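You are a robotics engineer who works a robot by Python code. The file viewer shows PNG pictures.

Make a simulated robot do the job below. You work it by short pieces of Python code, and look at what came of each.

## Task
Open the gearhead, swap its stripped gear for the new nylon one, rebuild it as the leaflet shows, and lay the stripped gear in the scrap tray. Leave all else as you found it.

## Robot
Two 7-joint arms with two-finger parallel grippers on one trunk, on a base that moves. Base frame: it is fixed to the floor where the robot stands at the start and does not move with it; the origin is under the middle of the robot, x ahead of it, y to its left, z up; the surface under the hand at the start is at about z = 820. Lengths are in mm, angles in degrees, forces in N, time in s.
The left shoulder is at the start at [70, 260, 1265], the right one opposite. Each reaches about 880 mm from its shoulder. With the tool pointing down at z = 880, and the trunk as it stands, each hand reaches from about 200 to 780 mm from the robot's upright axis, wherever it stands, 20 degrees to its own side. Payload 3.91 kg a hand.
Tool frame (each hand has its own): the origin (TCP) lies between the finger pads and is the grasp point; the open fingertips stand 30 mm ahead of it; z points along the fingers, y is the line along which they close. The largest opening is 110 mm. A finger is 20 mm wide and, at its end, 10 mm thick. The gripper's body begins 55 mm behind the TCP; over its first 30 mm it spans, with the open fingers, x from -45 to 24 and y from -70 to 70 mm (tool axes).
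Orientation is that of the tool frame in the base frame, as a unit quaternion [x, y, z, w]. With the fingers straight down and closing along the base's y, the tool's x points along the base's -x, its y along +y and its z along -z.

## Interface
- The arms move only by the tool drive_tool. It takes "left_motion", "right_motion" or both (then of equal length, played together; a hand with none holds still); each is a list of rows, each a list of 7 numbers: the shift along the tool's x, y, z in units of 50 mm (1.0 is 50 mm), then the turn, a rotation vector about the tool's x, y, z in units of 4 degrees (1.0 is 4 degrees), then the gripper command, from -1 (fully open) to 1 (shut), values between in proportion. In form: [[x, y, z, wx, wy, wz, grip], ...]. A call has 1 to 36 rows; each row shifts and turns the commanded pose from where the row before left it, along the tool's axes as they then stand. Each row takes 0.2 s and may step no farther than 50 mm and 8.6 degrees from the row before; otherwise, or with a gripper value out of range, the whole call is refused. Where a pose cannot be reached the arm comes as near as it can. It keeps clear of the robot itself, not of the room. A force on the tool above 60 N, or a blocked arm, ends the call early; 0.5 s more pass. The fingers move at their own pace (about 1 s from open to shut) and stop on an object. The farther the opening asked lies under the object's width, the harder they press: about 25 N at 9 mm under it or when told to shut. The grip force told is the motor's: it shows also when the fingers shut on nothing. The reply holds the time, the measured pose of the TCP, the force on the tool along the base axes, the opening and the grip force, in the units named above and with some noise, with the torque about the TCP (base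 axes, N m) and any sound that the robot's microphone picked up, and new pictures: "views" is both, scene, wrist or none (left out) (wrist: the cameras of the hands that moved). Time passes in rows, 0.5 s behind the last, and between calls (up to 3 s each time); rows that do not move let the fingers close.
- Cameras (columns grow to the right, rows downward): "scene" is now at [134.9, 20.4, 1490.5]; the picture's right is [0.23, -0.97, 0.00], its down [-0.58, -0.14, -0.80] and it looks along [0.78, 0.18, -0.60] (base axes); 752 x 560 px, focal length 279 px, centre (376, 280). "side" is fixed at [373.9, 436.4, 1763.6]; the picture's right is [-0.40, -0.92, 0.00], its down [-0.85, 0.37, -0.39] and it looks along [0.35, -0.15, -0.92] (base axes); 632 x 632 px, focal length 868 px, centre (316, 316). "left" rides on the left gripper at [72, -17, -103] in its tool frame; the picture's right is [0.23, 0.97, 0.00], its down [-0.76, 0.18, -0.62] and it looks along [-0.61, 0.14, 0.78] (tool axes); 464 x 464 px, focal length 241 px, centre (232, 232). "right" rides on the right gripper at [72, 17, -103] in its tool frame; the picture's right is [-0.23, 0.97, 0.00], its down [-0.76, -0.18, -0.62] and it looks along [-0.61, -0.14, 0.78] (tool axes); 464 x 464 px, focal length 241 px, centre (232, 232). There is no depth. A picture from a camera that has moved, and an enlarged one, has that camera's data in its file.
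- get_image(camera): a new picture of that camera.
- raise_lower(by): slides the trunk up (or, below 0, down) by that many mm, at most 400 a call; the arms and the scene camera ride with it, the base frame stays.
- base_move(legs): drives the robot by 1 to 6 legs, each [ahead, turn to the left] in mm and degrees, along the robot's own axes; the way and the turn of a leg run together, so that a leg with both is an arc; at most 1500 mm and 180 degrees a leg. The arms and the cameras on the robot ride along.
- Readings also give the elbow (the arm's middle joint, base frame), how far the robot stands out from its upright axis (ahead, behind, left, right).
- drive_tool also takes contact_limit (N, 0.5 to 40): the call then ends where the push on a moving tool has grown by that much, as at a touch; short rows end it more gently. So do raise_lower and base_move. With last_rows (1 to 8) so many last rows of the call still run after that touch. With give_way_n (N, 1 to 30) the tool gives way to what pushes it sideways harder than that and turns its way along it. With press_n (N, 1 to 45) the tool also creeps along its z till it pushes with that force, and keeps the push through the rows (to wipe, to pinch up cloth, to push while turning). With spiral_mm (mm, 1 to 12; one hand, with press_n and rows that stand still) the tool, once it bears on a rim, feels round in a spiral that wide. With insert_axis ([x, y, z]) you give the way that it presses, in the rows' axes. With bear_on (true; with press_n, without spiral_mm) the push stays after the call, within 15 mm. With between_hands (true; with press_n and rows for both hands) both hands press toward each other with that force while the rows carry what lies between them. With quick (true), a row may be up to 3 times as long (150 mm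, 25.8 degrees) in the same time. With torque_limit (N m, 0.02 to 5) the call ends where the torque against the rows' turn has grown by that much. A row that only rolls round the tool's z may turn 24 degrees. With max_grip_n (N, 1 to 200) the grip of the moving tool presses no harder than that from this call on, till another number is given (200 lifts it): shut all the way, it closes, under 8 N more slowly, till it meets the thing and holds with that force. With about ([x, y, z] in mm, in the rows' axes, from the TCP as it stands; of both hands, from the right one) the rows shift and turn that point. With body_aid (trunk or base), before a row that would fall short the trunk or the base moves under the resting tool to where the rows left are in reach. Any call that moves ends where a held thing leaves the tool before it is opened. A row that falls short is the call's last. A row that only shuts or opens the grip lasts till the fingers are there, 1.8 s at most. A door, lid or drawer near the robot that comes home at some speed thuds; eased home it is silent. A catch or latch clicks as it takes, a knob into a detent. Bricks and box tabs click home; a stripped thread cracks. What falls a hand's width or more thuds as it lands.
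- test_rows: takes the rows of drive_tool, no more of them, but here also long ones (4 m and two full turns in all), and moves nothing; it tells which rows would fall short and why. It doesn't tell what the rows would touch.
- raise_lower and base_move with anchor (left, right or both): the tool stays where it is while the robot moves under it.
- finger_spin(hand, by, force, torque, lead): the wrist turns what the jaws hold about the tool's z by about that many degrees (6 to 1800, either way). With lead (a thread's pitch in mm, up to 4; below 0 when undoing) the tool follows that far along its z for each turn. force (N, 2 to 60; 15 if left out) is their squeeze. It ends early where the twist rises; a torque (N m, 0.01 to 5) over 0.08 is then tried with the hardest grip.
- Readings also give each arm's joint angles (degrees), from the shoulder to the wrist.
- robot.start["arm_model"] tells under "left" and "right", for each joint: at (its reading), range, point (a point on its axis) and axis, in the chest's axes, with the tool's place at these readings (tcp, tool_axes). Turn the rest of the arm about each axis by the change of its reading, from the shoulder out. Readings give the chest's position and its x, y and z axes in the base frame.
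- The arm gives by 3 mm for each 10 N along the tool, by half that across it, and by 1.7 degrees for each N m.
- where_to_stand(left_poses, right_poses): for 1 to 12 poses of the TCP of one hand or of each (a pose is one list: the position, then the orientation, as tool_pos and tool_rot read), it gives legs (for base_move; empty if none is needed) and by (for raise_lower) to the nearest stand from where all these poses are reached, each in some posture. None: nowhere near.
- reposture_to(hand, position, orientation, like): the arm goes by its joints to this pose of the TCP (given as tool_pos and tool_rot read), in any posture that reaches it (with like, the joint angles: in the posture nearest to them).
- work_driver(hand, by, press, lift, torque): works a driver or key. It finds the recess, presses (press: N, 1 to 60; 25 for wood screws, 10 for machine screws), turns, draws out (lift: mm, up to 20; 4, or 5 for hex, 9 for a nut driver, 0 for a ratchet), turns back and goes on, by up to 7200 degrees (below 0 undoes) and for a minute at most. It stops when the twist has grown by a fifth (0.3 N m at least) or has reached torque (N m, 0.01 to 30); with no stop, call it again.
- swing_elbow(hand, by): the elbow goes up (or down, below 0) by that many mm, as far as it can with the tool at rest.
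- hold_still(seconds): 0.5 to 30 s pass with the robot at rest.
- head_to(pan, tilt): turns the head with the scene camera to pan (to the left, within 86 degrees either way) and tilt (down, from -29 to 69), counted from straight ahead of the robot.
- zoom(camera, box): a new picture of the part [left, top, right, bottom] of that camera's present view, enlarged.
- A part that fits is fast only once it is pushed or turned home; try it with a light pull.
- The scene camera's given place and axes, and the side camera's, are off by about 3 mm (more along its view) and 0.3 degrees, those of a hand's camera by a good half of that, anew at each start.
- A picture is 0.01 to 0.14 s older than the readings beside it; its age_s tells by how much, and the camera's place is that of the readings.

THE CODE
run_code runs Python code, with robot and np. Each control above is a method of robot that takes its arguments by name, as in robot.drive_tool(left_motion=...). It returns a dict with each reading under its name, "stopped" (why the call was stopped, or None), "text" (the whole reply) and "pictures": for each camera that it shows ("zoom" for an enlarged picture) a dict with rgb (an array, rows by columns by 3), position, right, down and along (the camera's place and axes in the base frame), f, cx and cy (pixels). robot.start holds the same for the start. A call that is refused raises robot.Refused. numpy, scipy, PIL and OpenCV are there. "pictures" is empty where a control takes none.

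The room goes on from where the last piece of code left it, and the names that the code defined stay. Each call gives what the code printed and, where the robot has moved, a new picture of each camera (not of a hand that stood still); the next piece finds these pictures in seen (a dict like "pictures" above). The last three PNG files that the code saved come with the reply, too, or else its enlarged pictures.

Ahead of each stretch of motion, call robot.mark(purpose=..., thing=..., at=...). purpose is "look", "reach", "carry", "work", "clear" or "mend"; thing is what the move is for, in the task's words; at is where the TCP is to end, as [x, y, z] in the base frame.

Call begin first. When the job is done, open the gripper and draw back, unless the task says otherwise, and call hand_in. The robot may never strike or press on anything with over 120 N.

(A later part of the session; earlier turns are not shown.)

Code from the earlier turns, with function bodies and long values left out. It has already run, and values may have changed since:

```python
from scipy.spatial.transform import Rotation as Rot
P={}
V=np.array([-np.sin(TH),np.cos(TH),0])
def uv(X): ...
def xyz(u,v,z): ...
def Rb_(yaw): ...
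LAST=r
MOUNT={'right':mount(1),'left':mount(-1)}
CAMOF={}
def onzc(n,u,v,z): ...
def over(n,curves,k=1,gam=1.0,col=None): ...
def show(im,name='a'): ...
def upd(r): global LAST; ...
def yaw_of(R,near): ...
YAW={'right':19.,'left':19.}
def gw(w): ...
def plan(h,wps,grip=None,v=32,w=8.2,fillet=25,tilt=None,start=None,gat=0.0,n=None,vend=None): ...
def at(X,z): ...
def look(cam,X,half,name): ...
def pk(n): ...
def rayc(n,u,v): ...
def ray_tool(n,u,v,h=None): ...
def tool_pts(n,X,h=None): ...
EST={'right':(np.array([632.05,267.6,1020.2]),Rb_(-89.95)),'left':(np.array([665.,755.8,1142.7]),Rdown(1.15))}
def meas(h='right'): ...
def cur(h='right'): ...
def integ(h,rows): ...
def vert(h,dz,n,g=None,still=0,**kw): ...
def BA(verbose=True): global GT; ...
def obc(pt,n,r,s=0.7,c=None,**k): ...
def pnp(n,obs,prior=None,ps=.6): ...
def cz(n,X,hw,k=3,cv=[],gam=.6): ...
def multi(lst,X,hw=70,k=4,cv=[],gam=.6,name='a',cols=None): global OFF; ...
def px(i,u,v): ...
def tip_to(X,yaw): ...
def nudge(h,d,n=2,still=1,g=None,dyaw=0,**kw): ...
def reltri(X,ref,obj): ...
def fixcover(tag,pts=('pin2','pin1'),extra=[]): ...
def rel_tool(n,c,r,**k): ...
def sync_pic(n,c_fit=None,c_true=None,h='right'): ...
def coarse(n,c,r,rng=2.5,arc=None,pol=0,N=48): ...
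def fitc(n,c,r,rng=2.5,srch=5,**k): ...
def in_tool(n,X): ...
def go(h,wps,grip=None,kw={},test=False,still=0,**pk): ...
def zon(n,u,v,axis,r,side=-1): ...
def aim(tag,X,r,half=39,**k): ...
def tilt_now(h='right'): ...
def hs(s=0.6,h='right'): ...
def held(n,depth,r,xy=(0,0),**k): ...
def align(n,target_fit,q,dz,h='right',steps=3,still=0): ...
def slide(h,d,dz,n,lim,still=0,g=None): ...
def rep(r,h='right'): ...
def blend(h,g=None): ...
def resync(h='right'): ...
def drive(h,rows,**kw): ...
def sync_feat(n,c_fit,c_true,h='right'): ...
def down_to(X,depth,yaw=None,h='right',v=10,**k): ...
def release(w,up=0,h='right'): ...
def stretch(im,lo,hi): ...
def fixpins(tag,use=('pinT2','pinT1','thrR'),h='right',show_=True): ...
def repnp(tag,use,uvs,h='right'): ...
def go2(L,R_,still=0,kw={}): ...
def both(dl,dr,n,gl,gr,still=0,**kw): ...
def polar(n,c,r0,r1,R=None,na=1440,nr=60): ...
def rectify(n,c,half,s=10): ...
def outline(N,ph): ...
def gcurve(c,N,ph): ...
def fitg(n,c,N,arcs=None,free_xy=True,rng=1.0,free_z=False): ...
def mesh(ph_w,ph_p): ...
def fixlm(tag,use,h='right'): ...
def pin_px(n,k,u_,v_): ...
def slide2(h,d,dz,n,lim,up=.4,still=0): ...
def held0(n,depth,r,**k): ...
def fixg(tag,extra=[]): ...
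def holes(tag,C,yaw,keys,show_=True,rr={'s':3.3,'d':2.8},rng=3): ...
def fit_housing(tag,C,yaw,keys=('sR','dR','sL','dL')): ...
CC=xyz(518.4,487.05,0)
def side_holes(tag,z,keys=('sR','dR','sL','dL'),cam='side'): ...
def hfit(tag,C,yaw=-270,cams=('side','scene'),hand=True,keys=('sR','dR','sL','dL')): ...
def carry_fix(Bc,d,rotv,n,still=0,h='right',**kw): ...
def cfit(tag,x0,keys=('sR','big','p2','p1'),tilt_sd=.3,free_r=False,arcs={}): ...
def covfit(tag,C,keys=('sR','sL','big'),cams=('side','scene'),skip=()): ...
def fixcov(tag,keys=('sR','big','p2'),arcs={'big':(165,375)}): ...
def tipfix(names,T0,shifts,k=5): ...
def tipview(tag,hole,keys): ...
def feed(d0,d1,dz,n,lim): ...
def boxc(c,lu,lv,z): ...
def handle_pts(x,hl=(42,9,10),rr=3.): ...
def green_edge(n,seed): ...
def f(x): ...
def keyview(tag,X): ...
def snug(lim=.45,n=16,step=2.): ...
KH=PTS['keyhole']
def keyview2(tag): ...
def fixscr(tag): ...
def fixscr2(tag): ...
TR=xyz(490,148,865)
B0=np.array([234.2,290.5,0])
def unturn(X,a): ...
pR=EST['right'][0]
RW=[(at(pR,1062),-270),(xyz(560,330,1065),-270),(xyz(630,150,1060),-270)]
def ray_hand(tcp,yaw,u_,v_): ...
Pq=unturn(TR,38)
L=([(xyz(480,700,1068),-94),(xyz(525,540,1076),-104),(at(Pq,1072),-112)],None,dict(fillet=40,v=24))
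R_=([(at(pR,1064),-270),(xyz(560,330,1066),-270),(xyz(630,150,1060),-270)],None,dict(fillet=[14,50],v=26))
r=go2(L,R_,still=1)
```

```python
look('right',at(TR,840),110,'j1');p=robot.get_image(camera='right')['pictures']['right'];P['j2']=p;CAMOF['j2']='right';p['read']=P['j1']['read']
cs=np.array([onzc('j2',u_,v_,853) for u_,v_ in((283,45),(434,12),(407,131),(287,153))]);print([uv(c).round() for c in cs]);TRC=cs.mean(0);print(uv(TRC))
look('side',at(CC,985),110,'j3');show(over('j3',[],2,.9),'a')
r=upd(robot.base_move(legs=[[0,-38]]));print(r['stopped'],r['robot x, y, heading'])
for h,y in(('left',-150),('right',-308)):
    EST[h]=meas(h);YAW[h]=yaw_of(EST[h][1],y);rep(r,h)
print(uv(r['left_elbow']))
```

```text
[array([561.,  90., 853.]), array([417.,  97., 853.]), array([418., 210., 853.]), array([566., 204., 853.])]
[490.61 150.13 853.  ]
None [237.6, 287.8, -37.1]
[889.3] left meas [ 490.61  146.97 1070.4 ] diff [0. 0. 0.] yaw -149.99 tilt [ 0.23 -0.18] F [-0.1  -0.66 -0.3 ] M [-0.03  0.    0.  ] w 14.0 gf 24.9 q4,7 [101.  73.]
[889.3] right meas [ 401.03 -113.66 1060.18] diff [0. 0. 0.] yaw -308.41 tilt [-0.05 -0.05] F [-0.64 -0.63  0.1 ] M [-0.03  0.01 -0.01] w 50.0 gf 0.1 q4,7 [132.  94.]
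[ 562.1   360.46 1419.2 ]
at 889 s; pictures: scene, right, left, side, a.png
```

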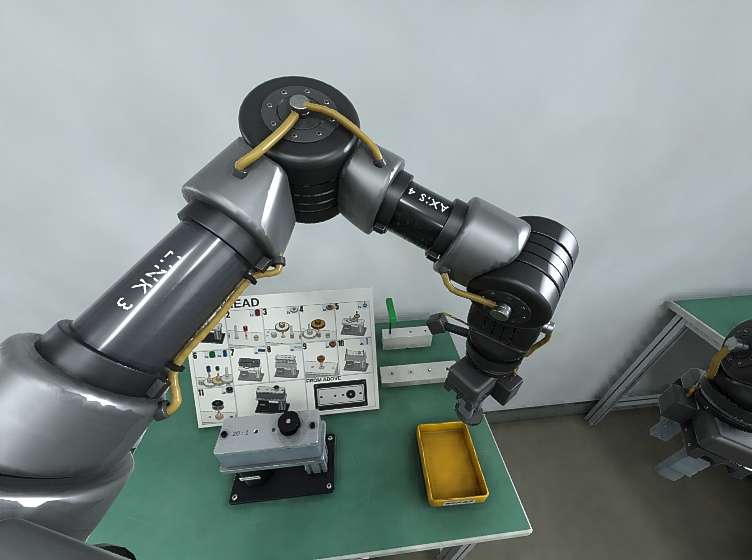

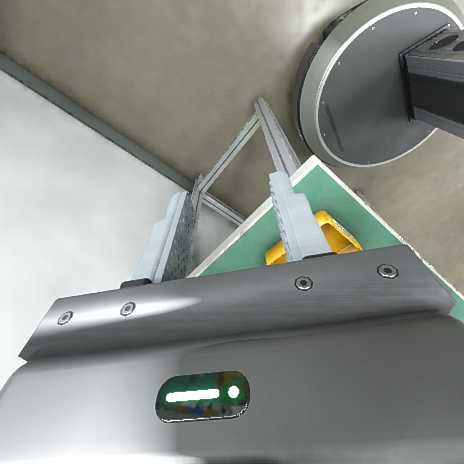

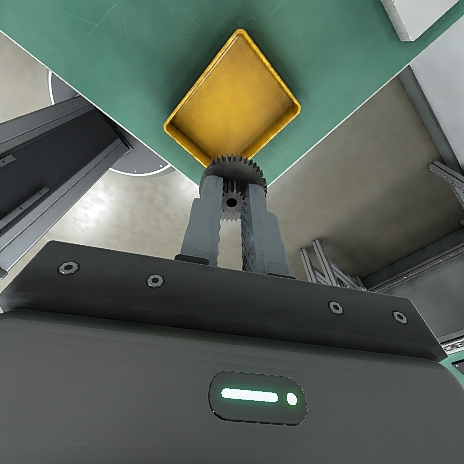

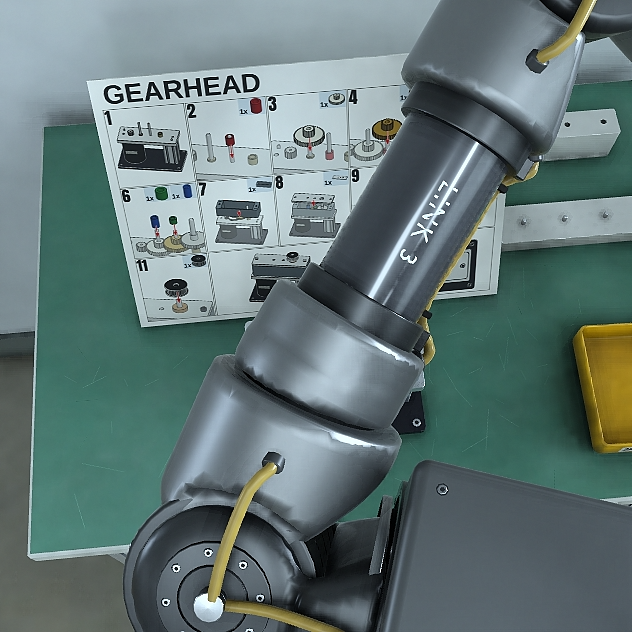

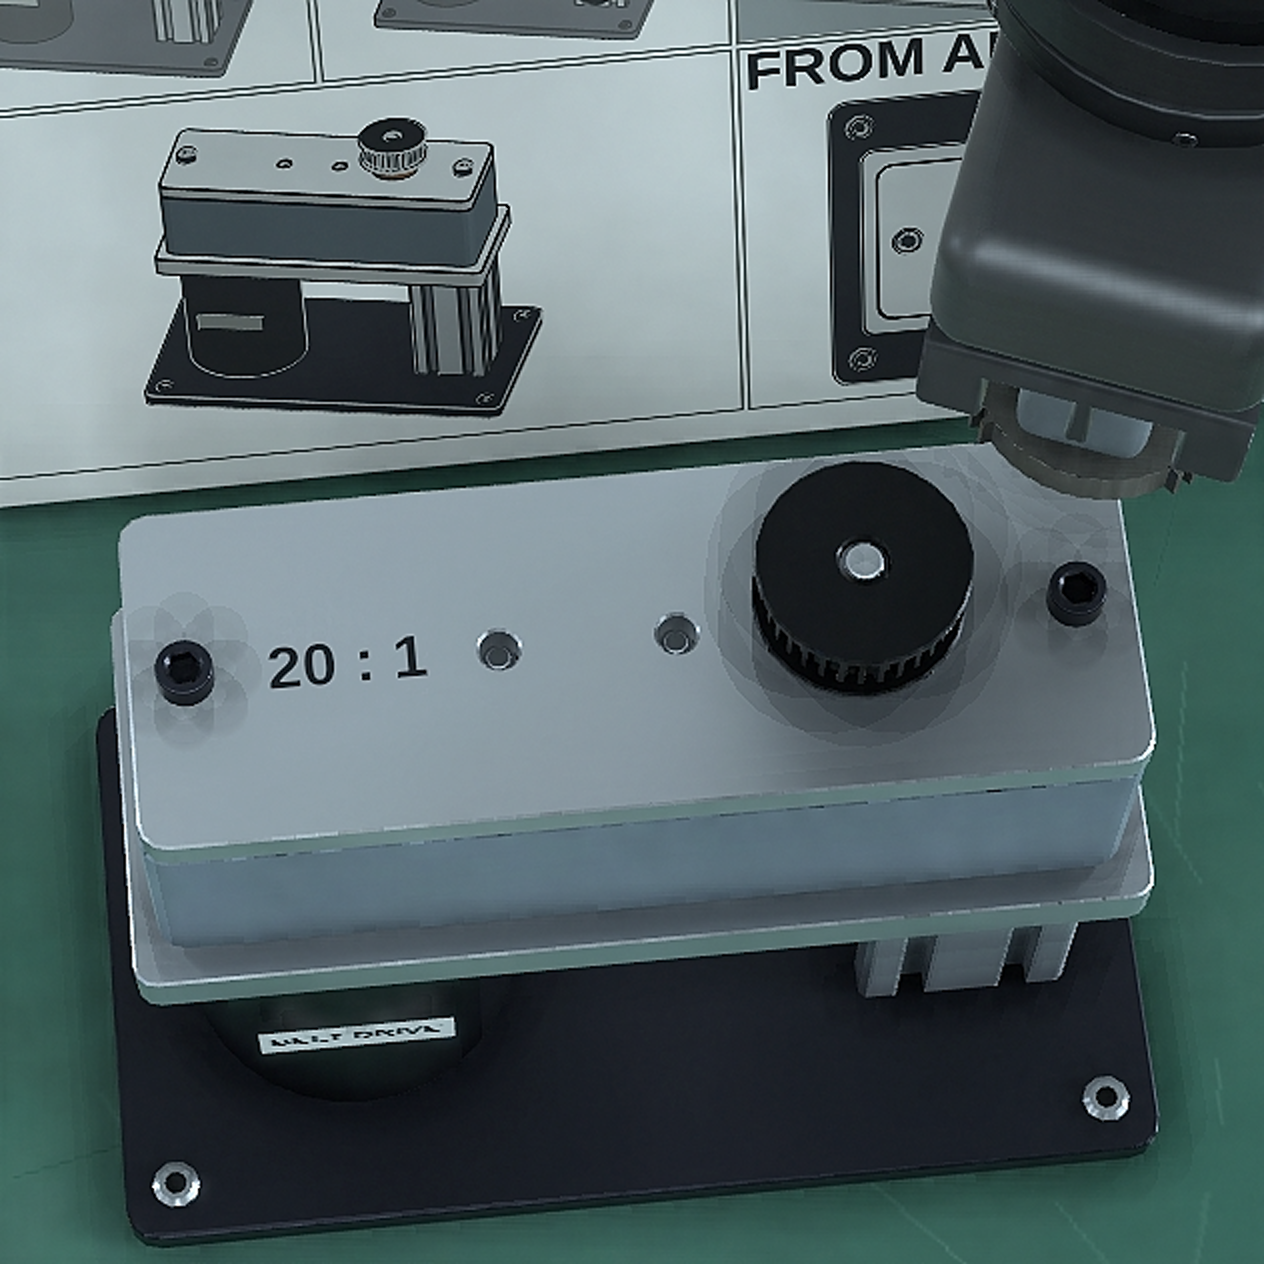

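```python
robot.mark(purpose='carry',thing='stripped gear into the scrap tray',at=list(map(float,at(TRC,865))))
r=go('left',[(at(TRC,878),-150)],v=26);print(uv(r['left_elbow']))
r=vert('left',-20,8,contact_limit=4)
```

```text
[891.8] left meas [489.56 150.2  877.02] diff [-0.21  0.01 -0.2 ] yaw -149.92 tilt [-0.17  0.1 ] F [-0.35 -0.53  0.3 ] M [ 0.01 -0.03 -0.03] w 14.0 gf 24.9 q4,7 [92. 66.]
[ 582.37  330.66 1261.2 ]
[893.8] left meas [490.68 150.59 864.62] diff [0. 0. 0.] yaw -149.90 tilt [-0.1   0.08] F [-0.19 -0.06 -0.3 ] M [ 0.03  0.02 -0.01] w 14.0 gf 24.7 q4,7 [90. 64.]
   >> stopped in row 7 (left hand): the force on the tool changed by as much as was asked; the c []
at 894 s; pictures: scene, left, side
```

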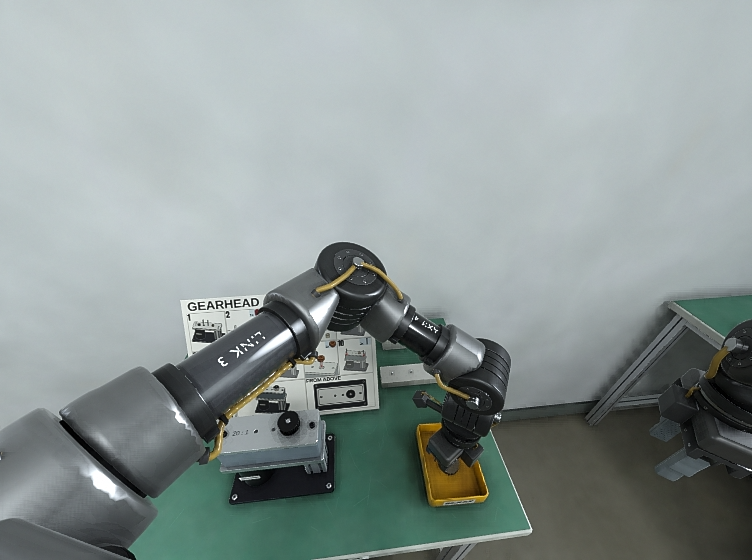

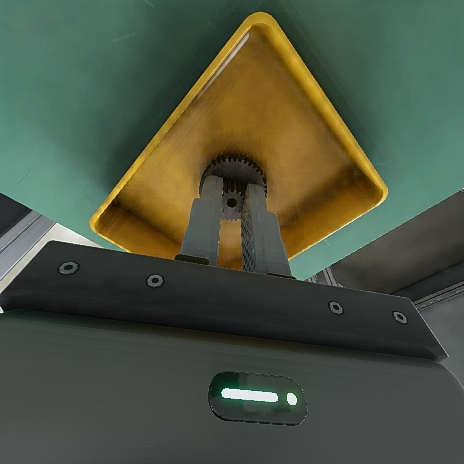

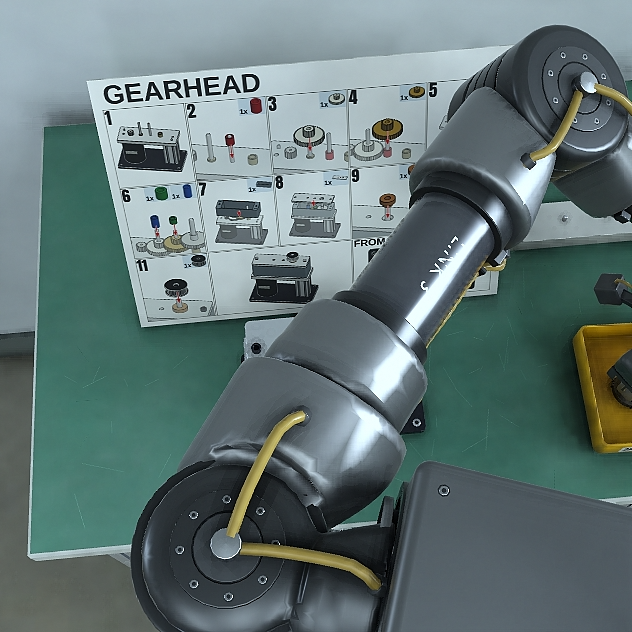

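```python
robot.mark(purpose='clear',thing='stripped gear',at=list(map(float,at(TRC,1060))))
release(36,h='left')
r=go('left',[(at(EST['left'][0],1060),-150)],grip=gw(80),gat=.4)
def zz(cam,X,half,name):
    look(cam,X,half,name);return P[name]['rgb']
a=zz('scene',at(CC,930),85,'k1');b=zz('scene',at(TRC,835),60,'k2');c=zz('scene',at(KH,900)-V*40,70,'k3')
show(a,'a');show(b,'b');show(c,'c')
```

```text
[894.5] left meas [490.68 150.29 864.46] diff [-0.   -0.3  -0.16] yaw -149.91 tilt [-0.1   0.08] F [ 0.25 -0.44  0.5 ] M [-0.01  0.02 -0.02] w 36.3 gf 0.1 q4,7 [90. 64.]
[896.7] left meas [ 490.01  149.13 1060.61] diff [-0.13 -0.29  0.12] yaw -149.89 tilt [ 0.05 -0.23] F [-0.64 -0.31 -0.3 ] M [ 0.01 -0.01 -0.02] w 79.6 gf 0.0 q4,7 [101.  72.]
at 897 s; pictures: scene, left, side, a.png, b.png, c.png
```

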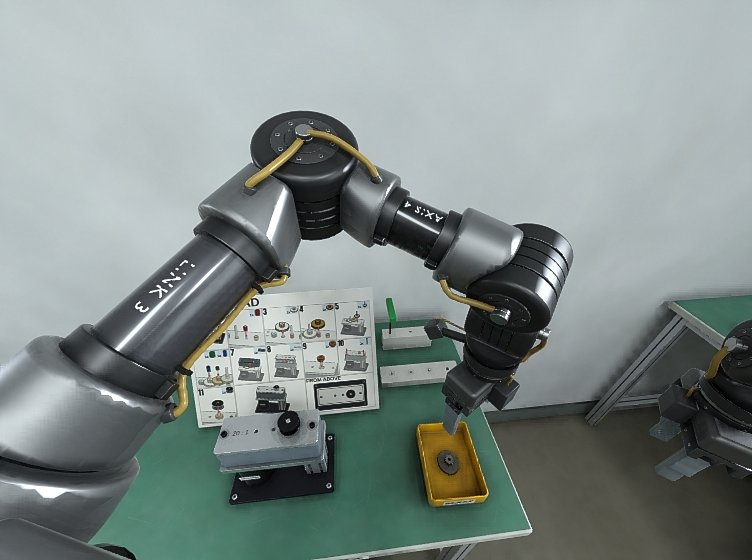

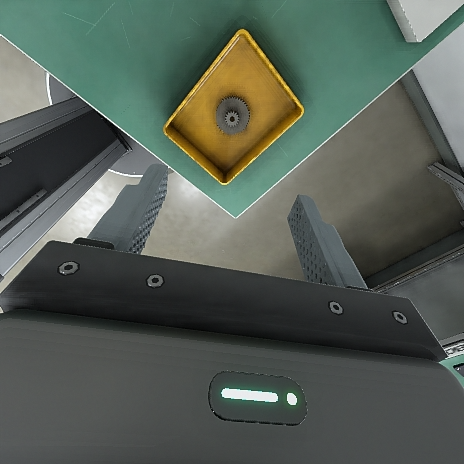

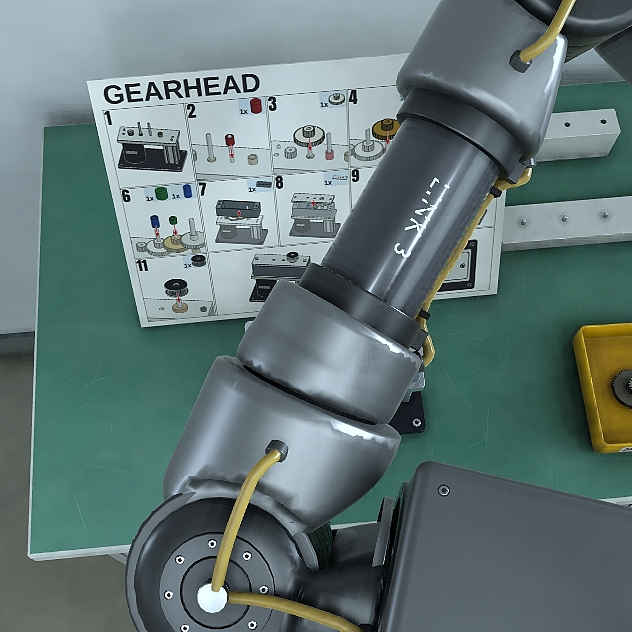

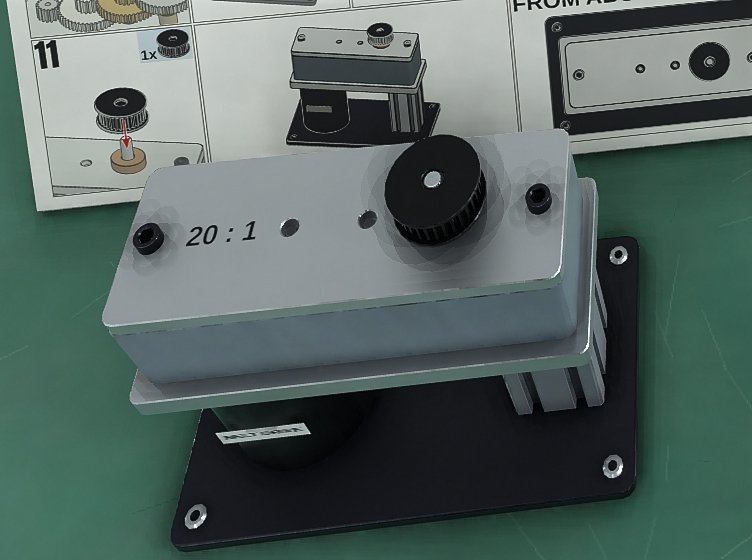

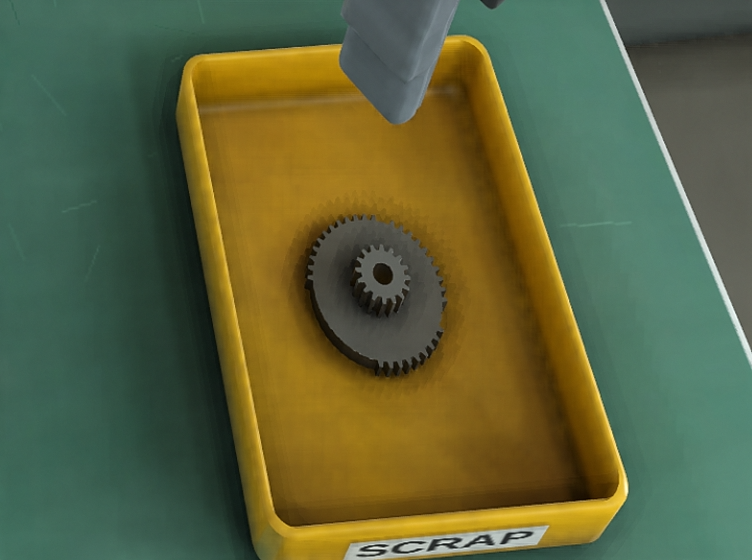

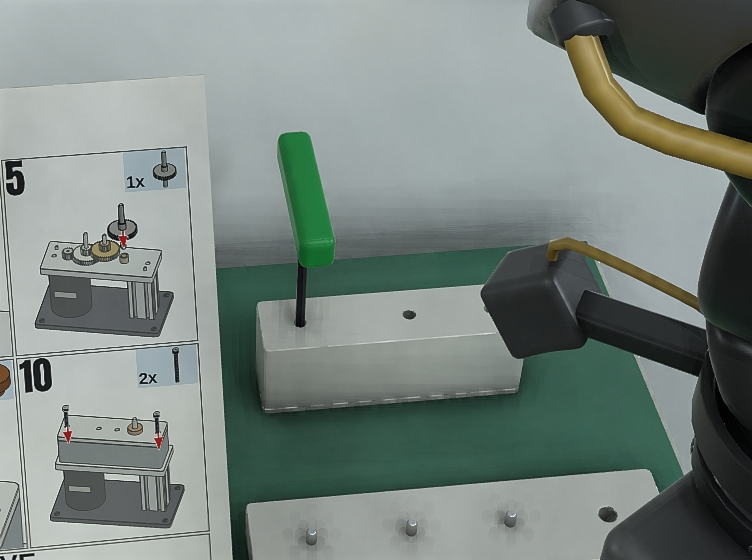

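Request:
hand_in()

```text
Handed in.
```

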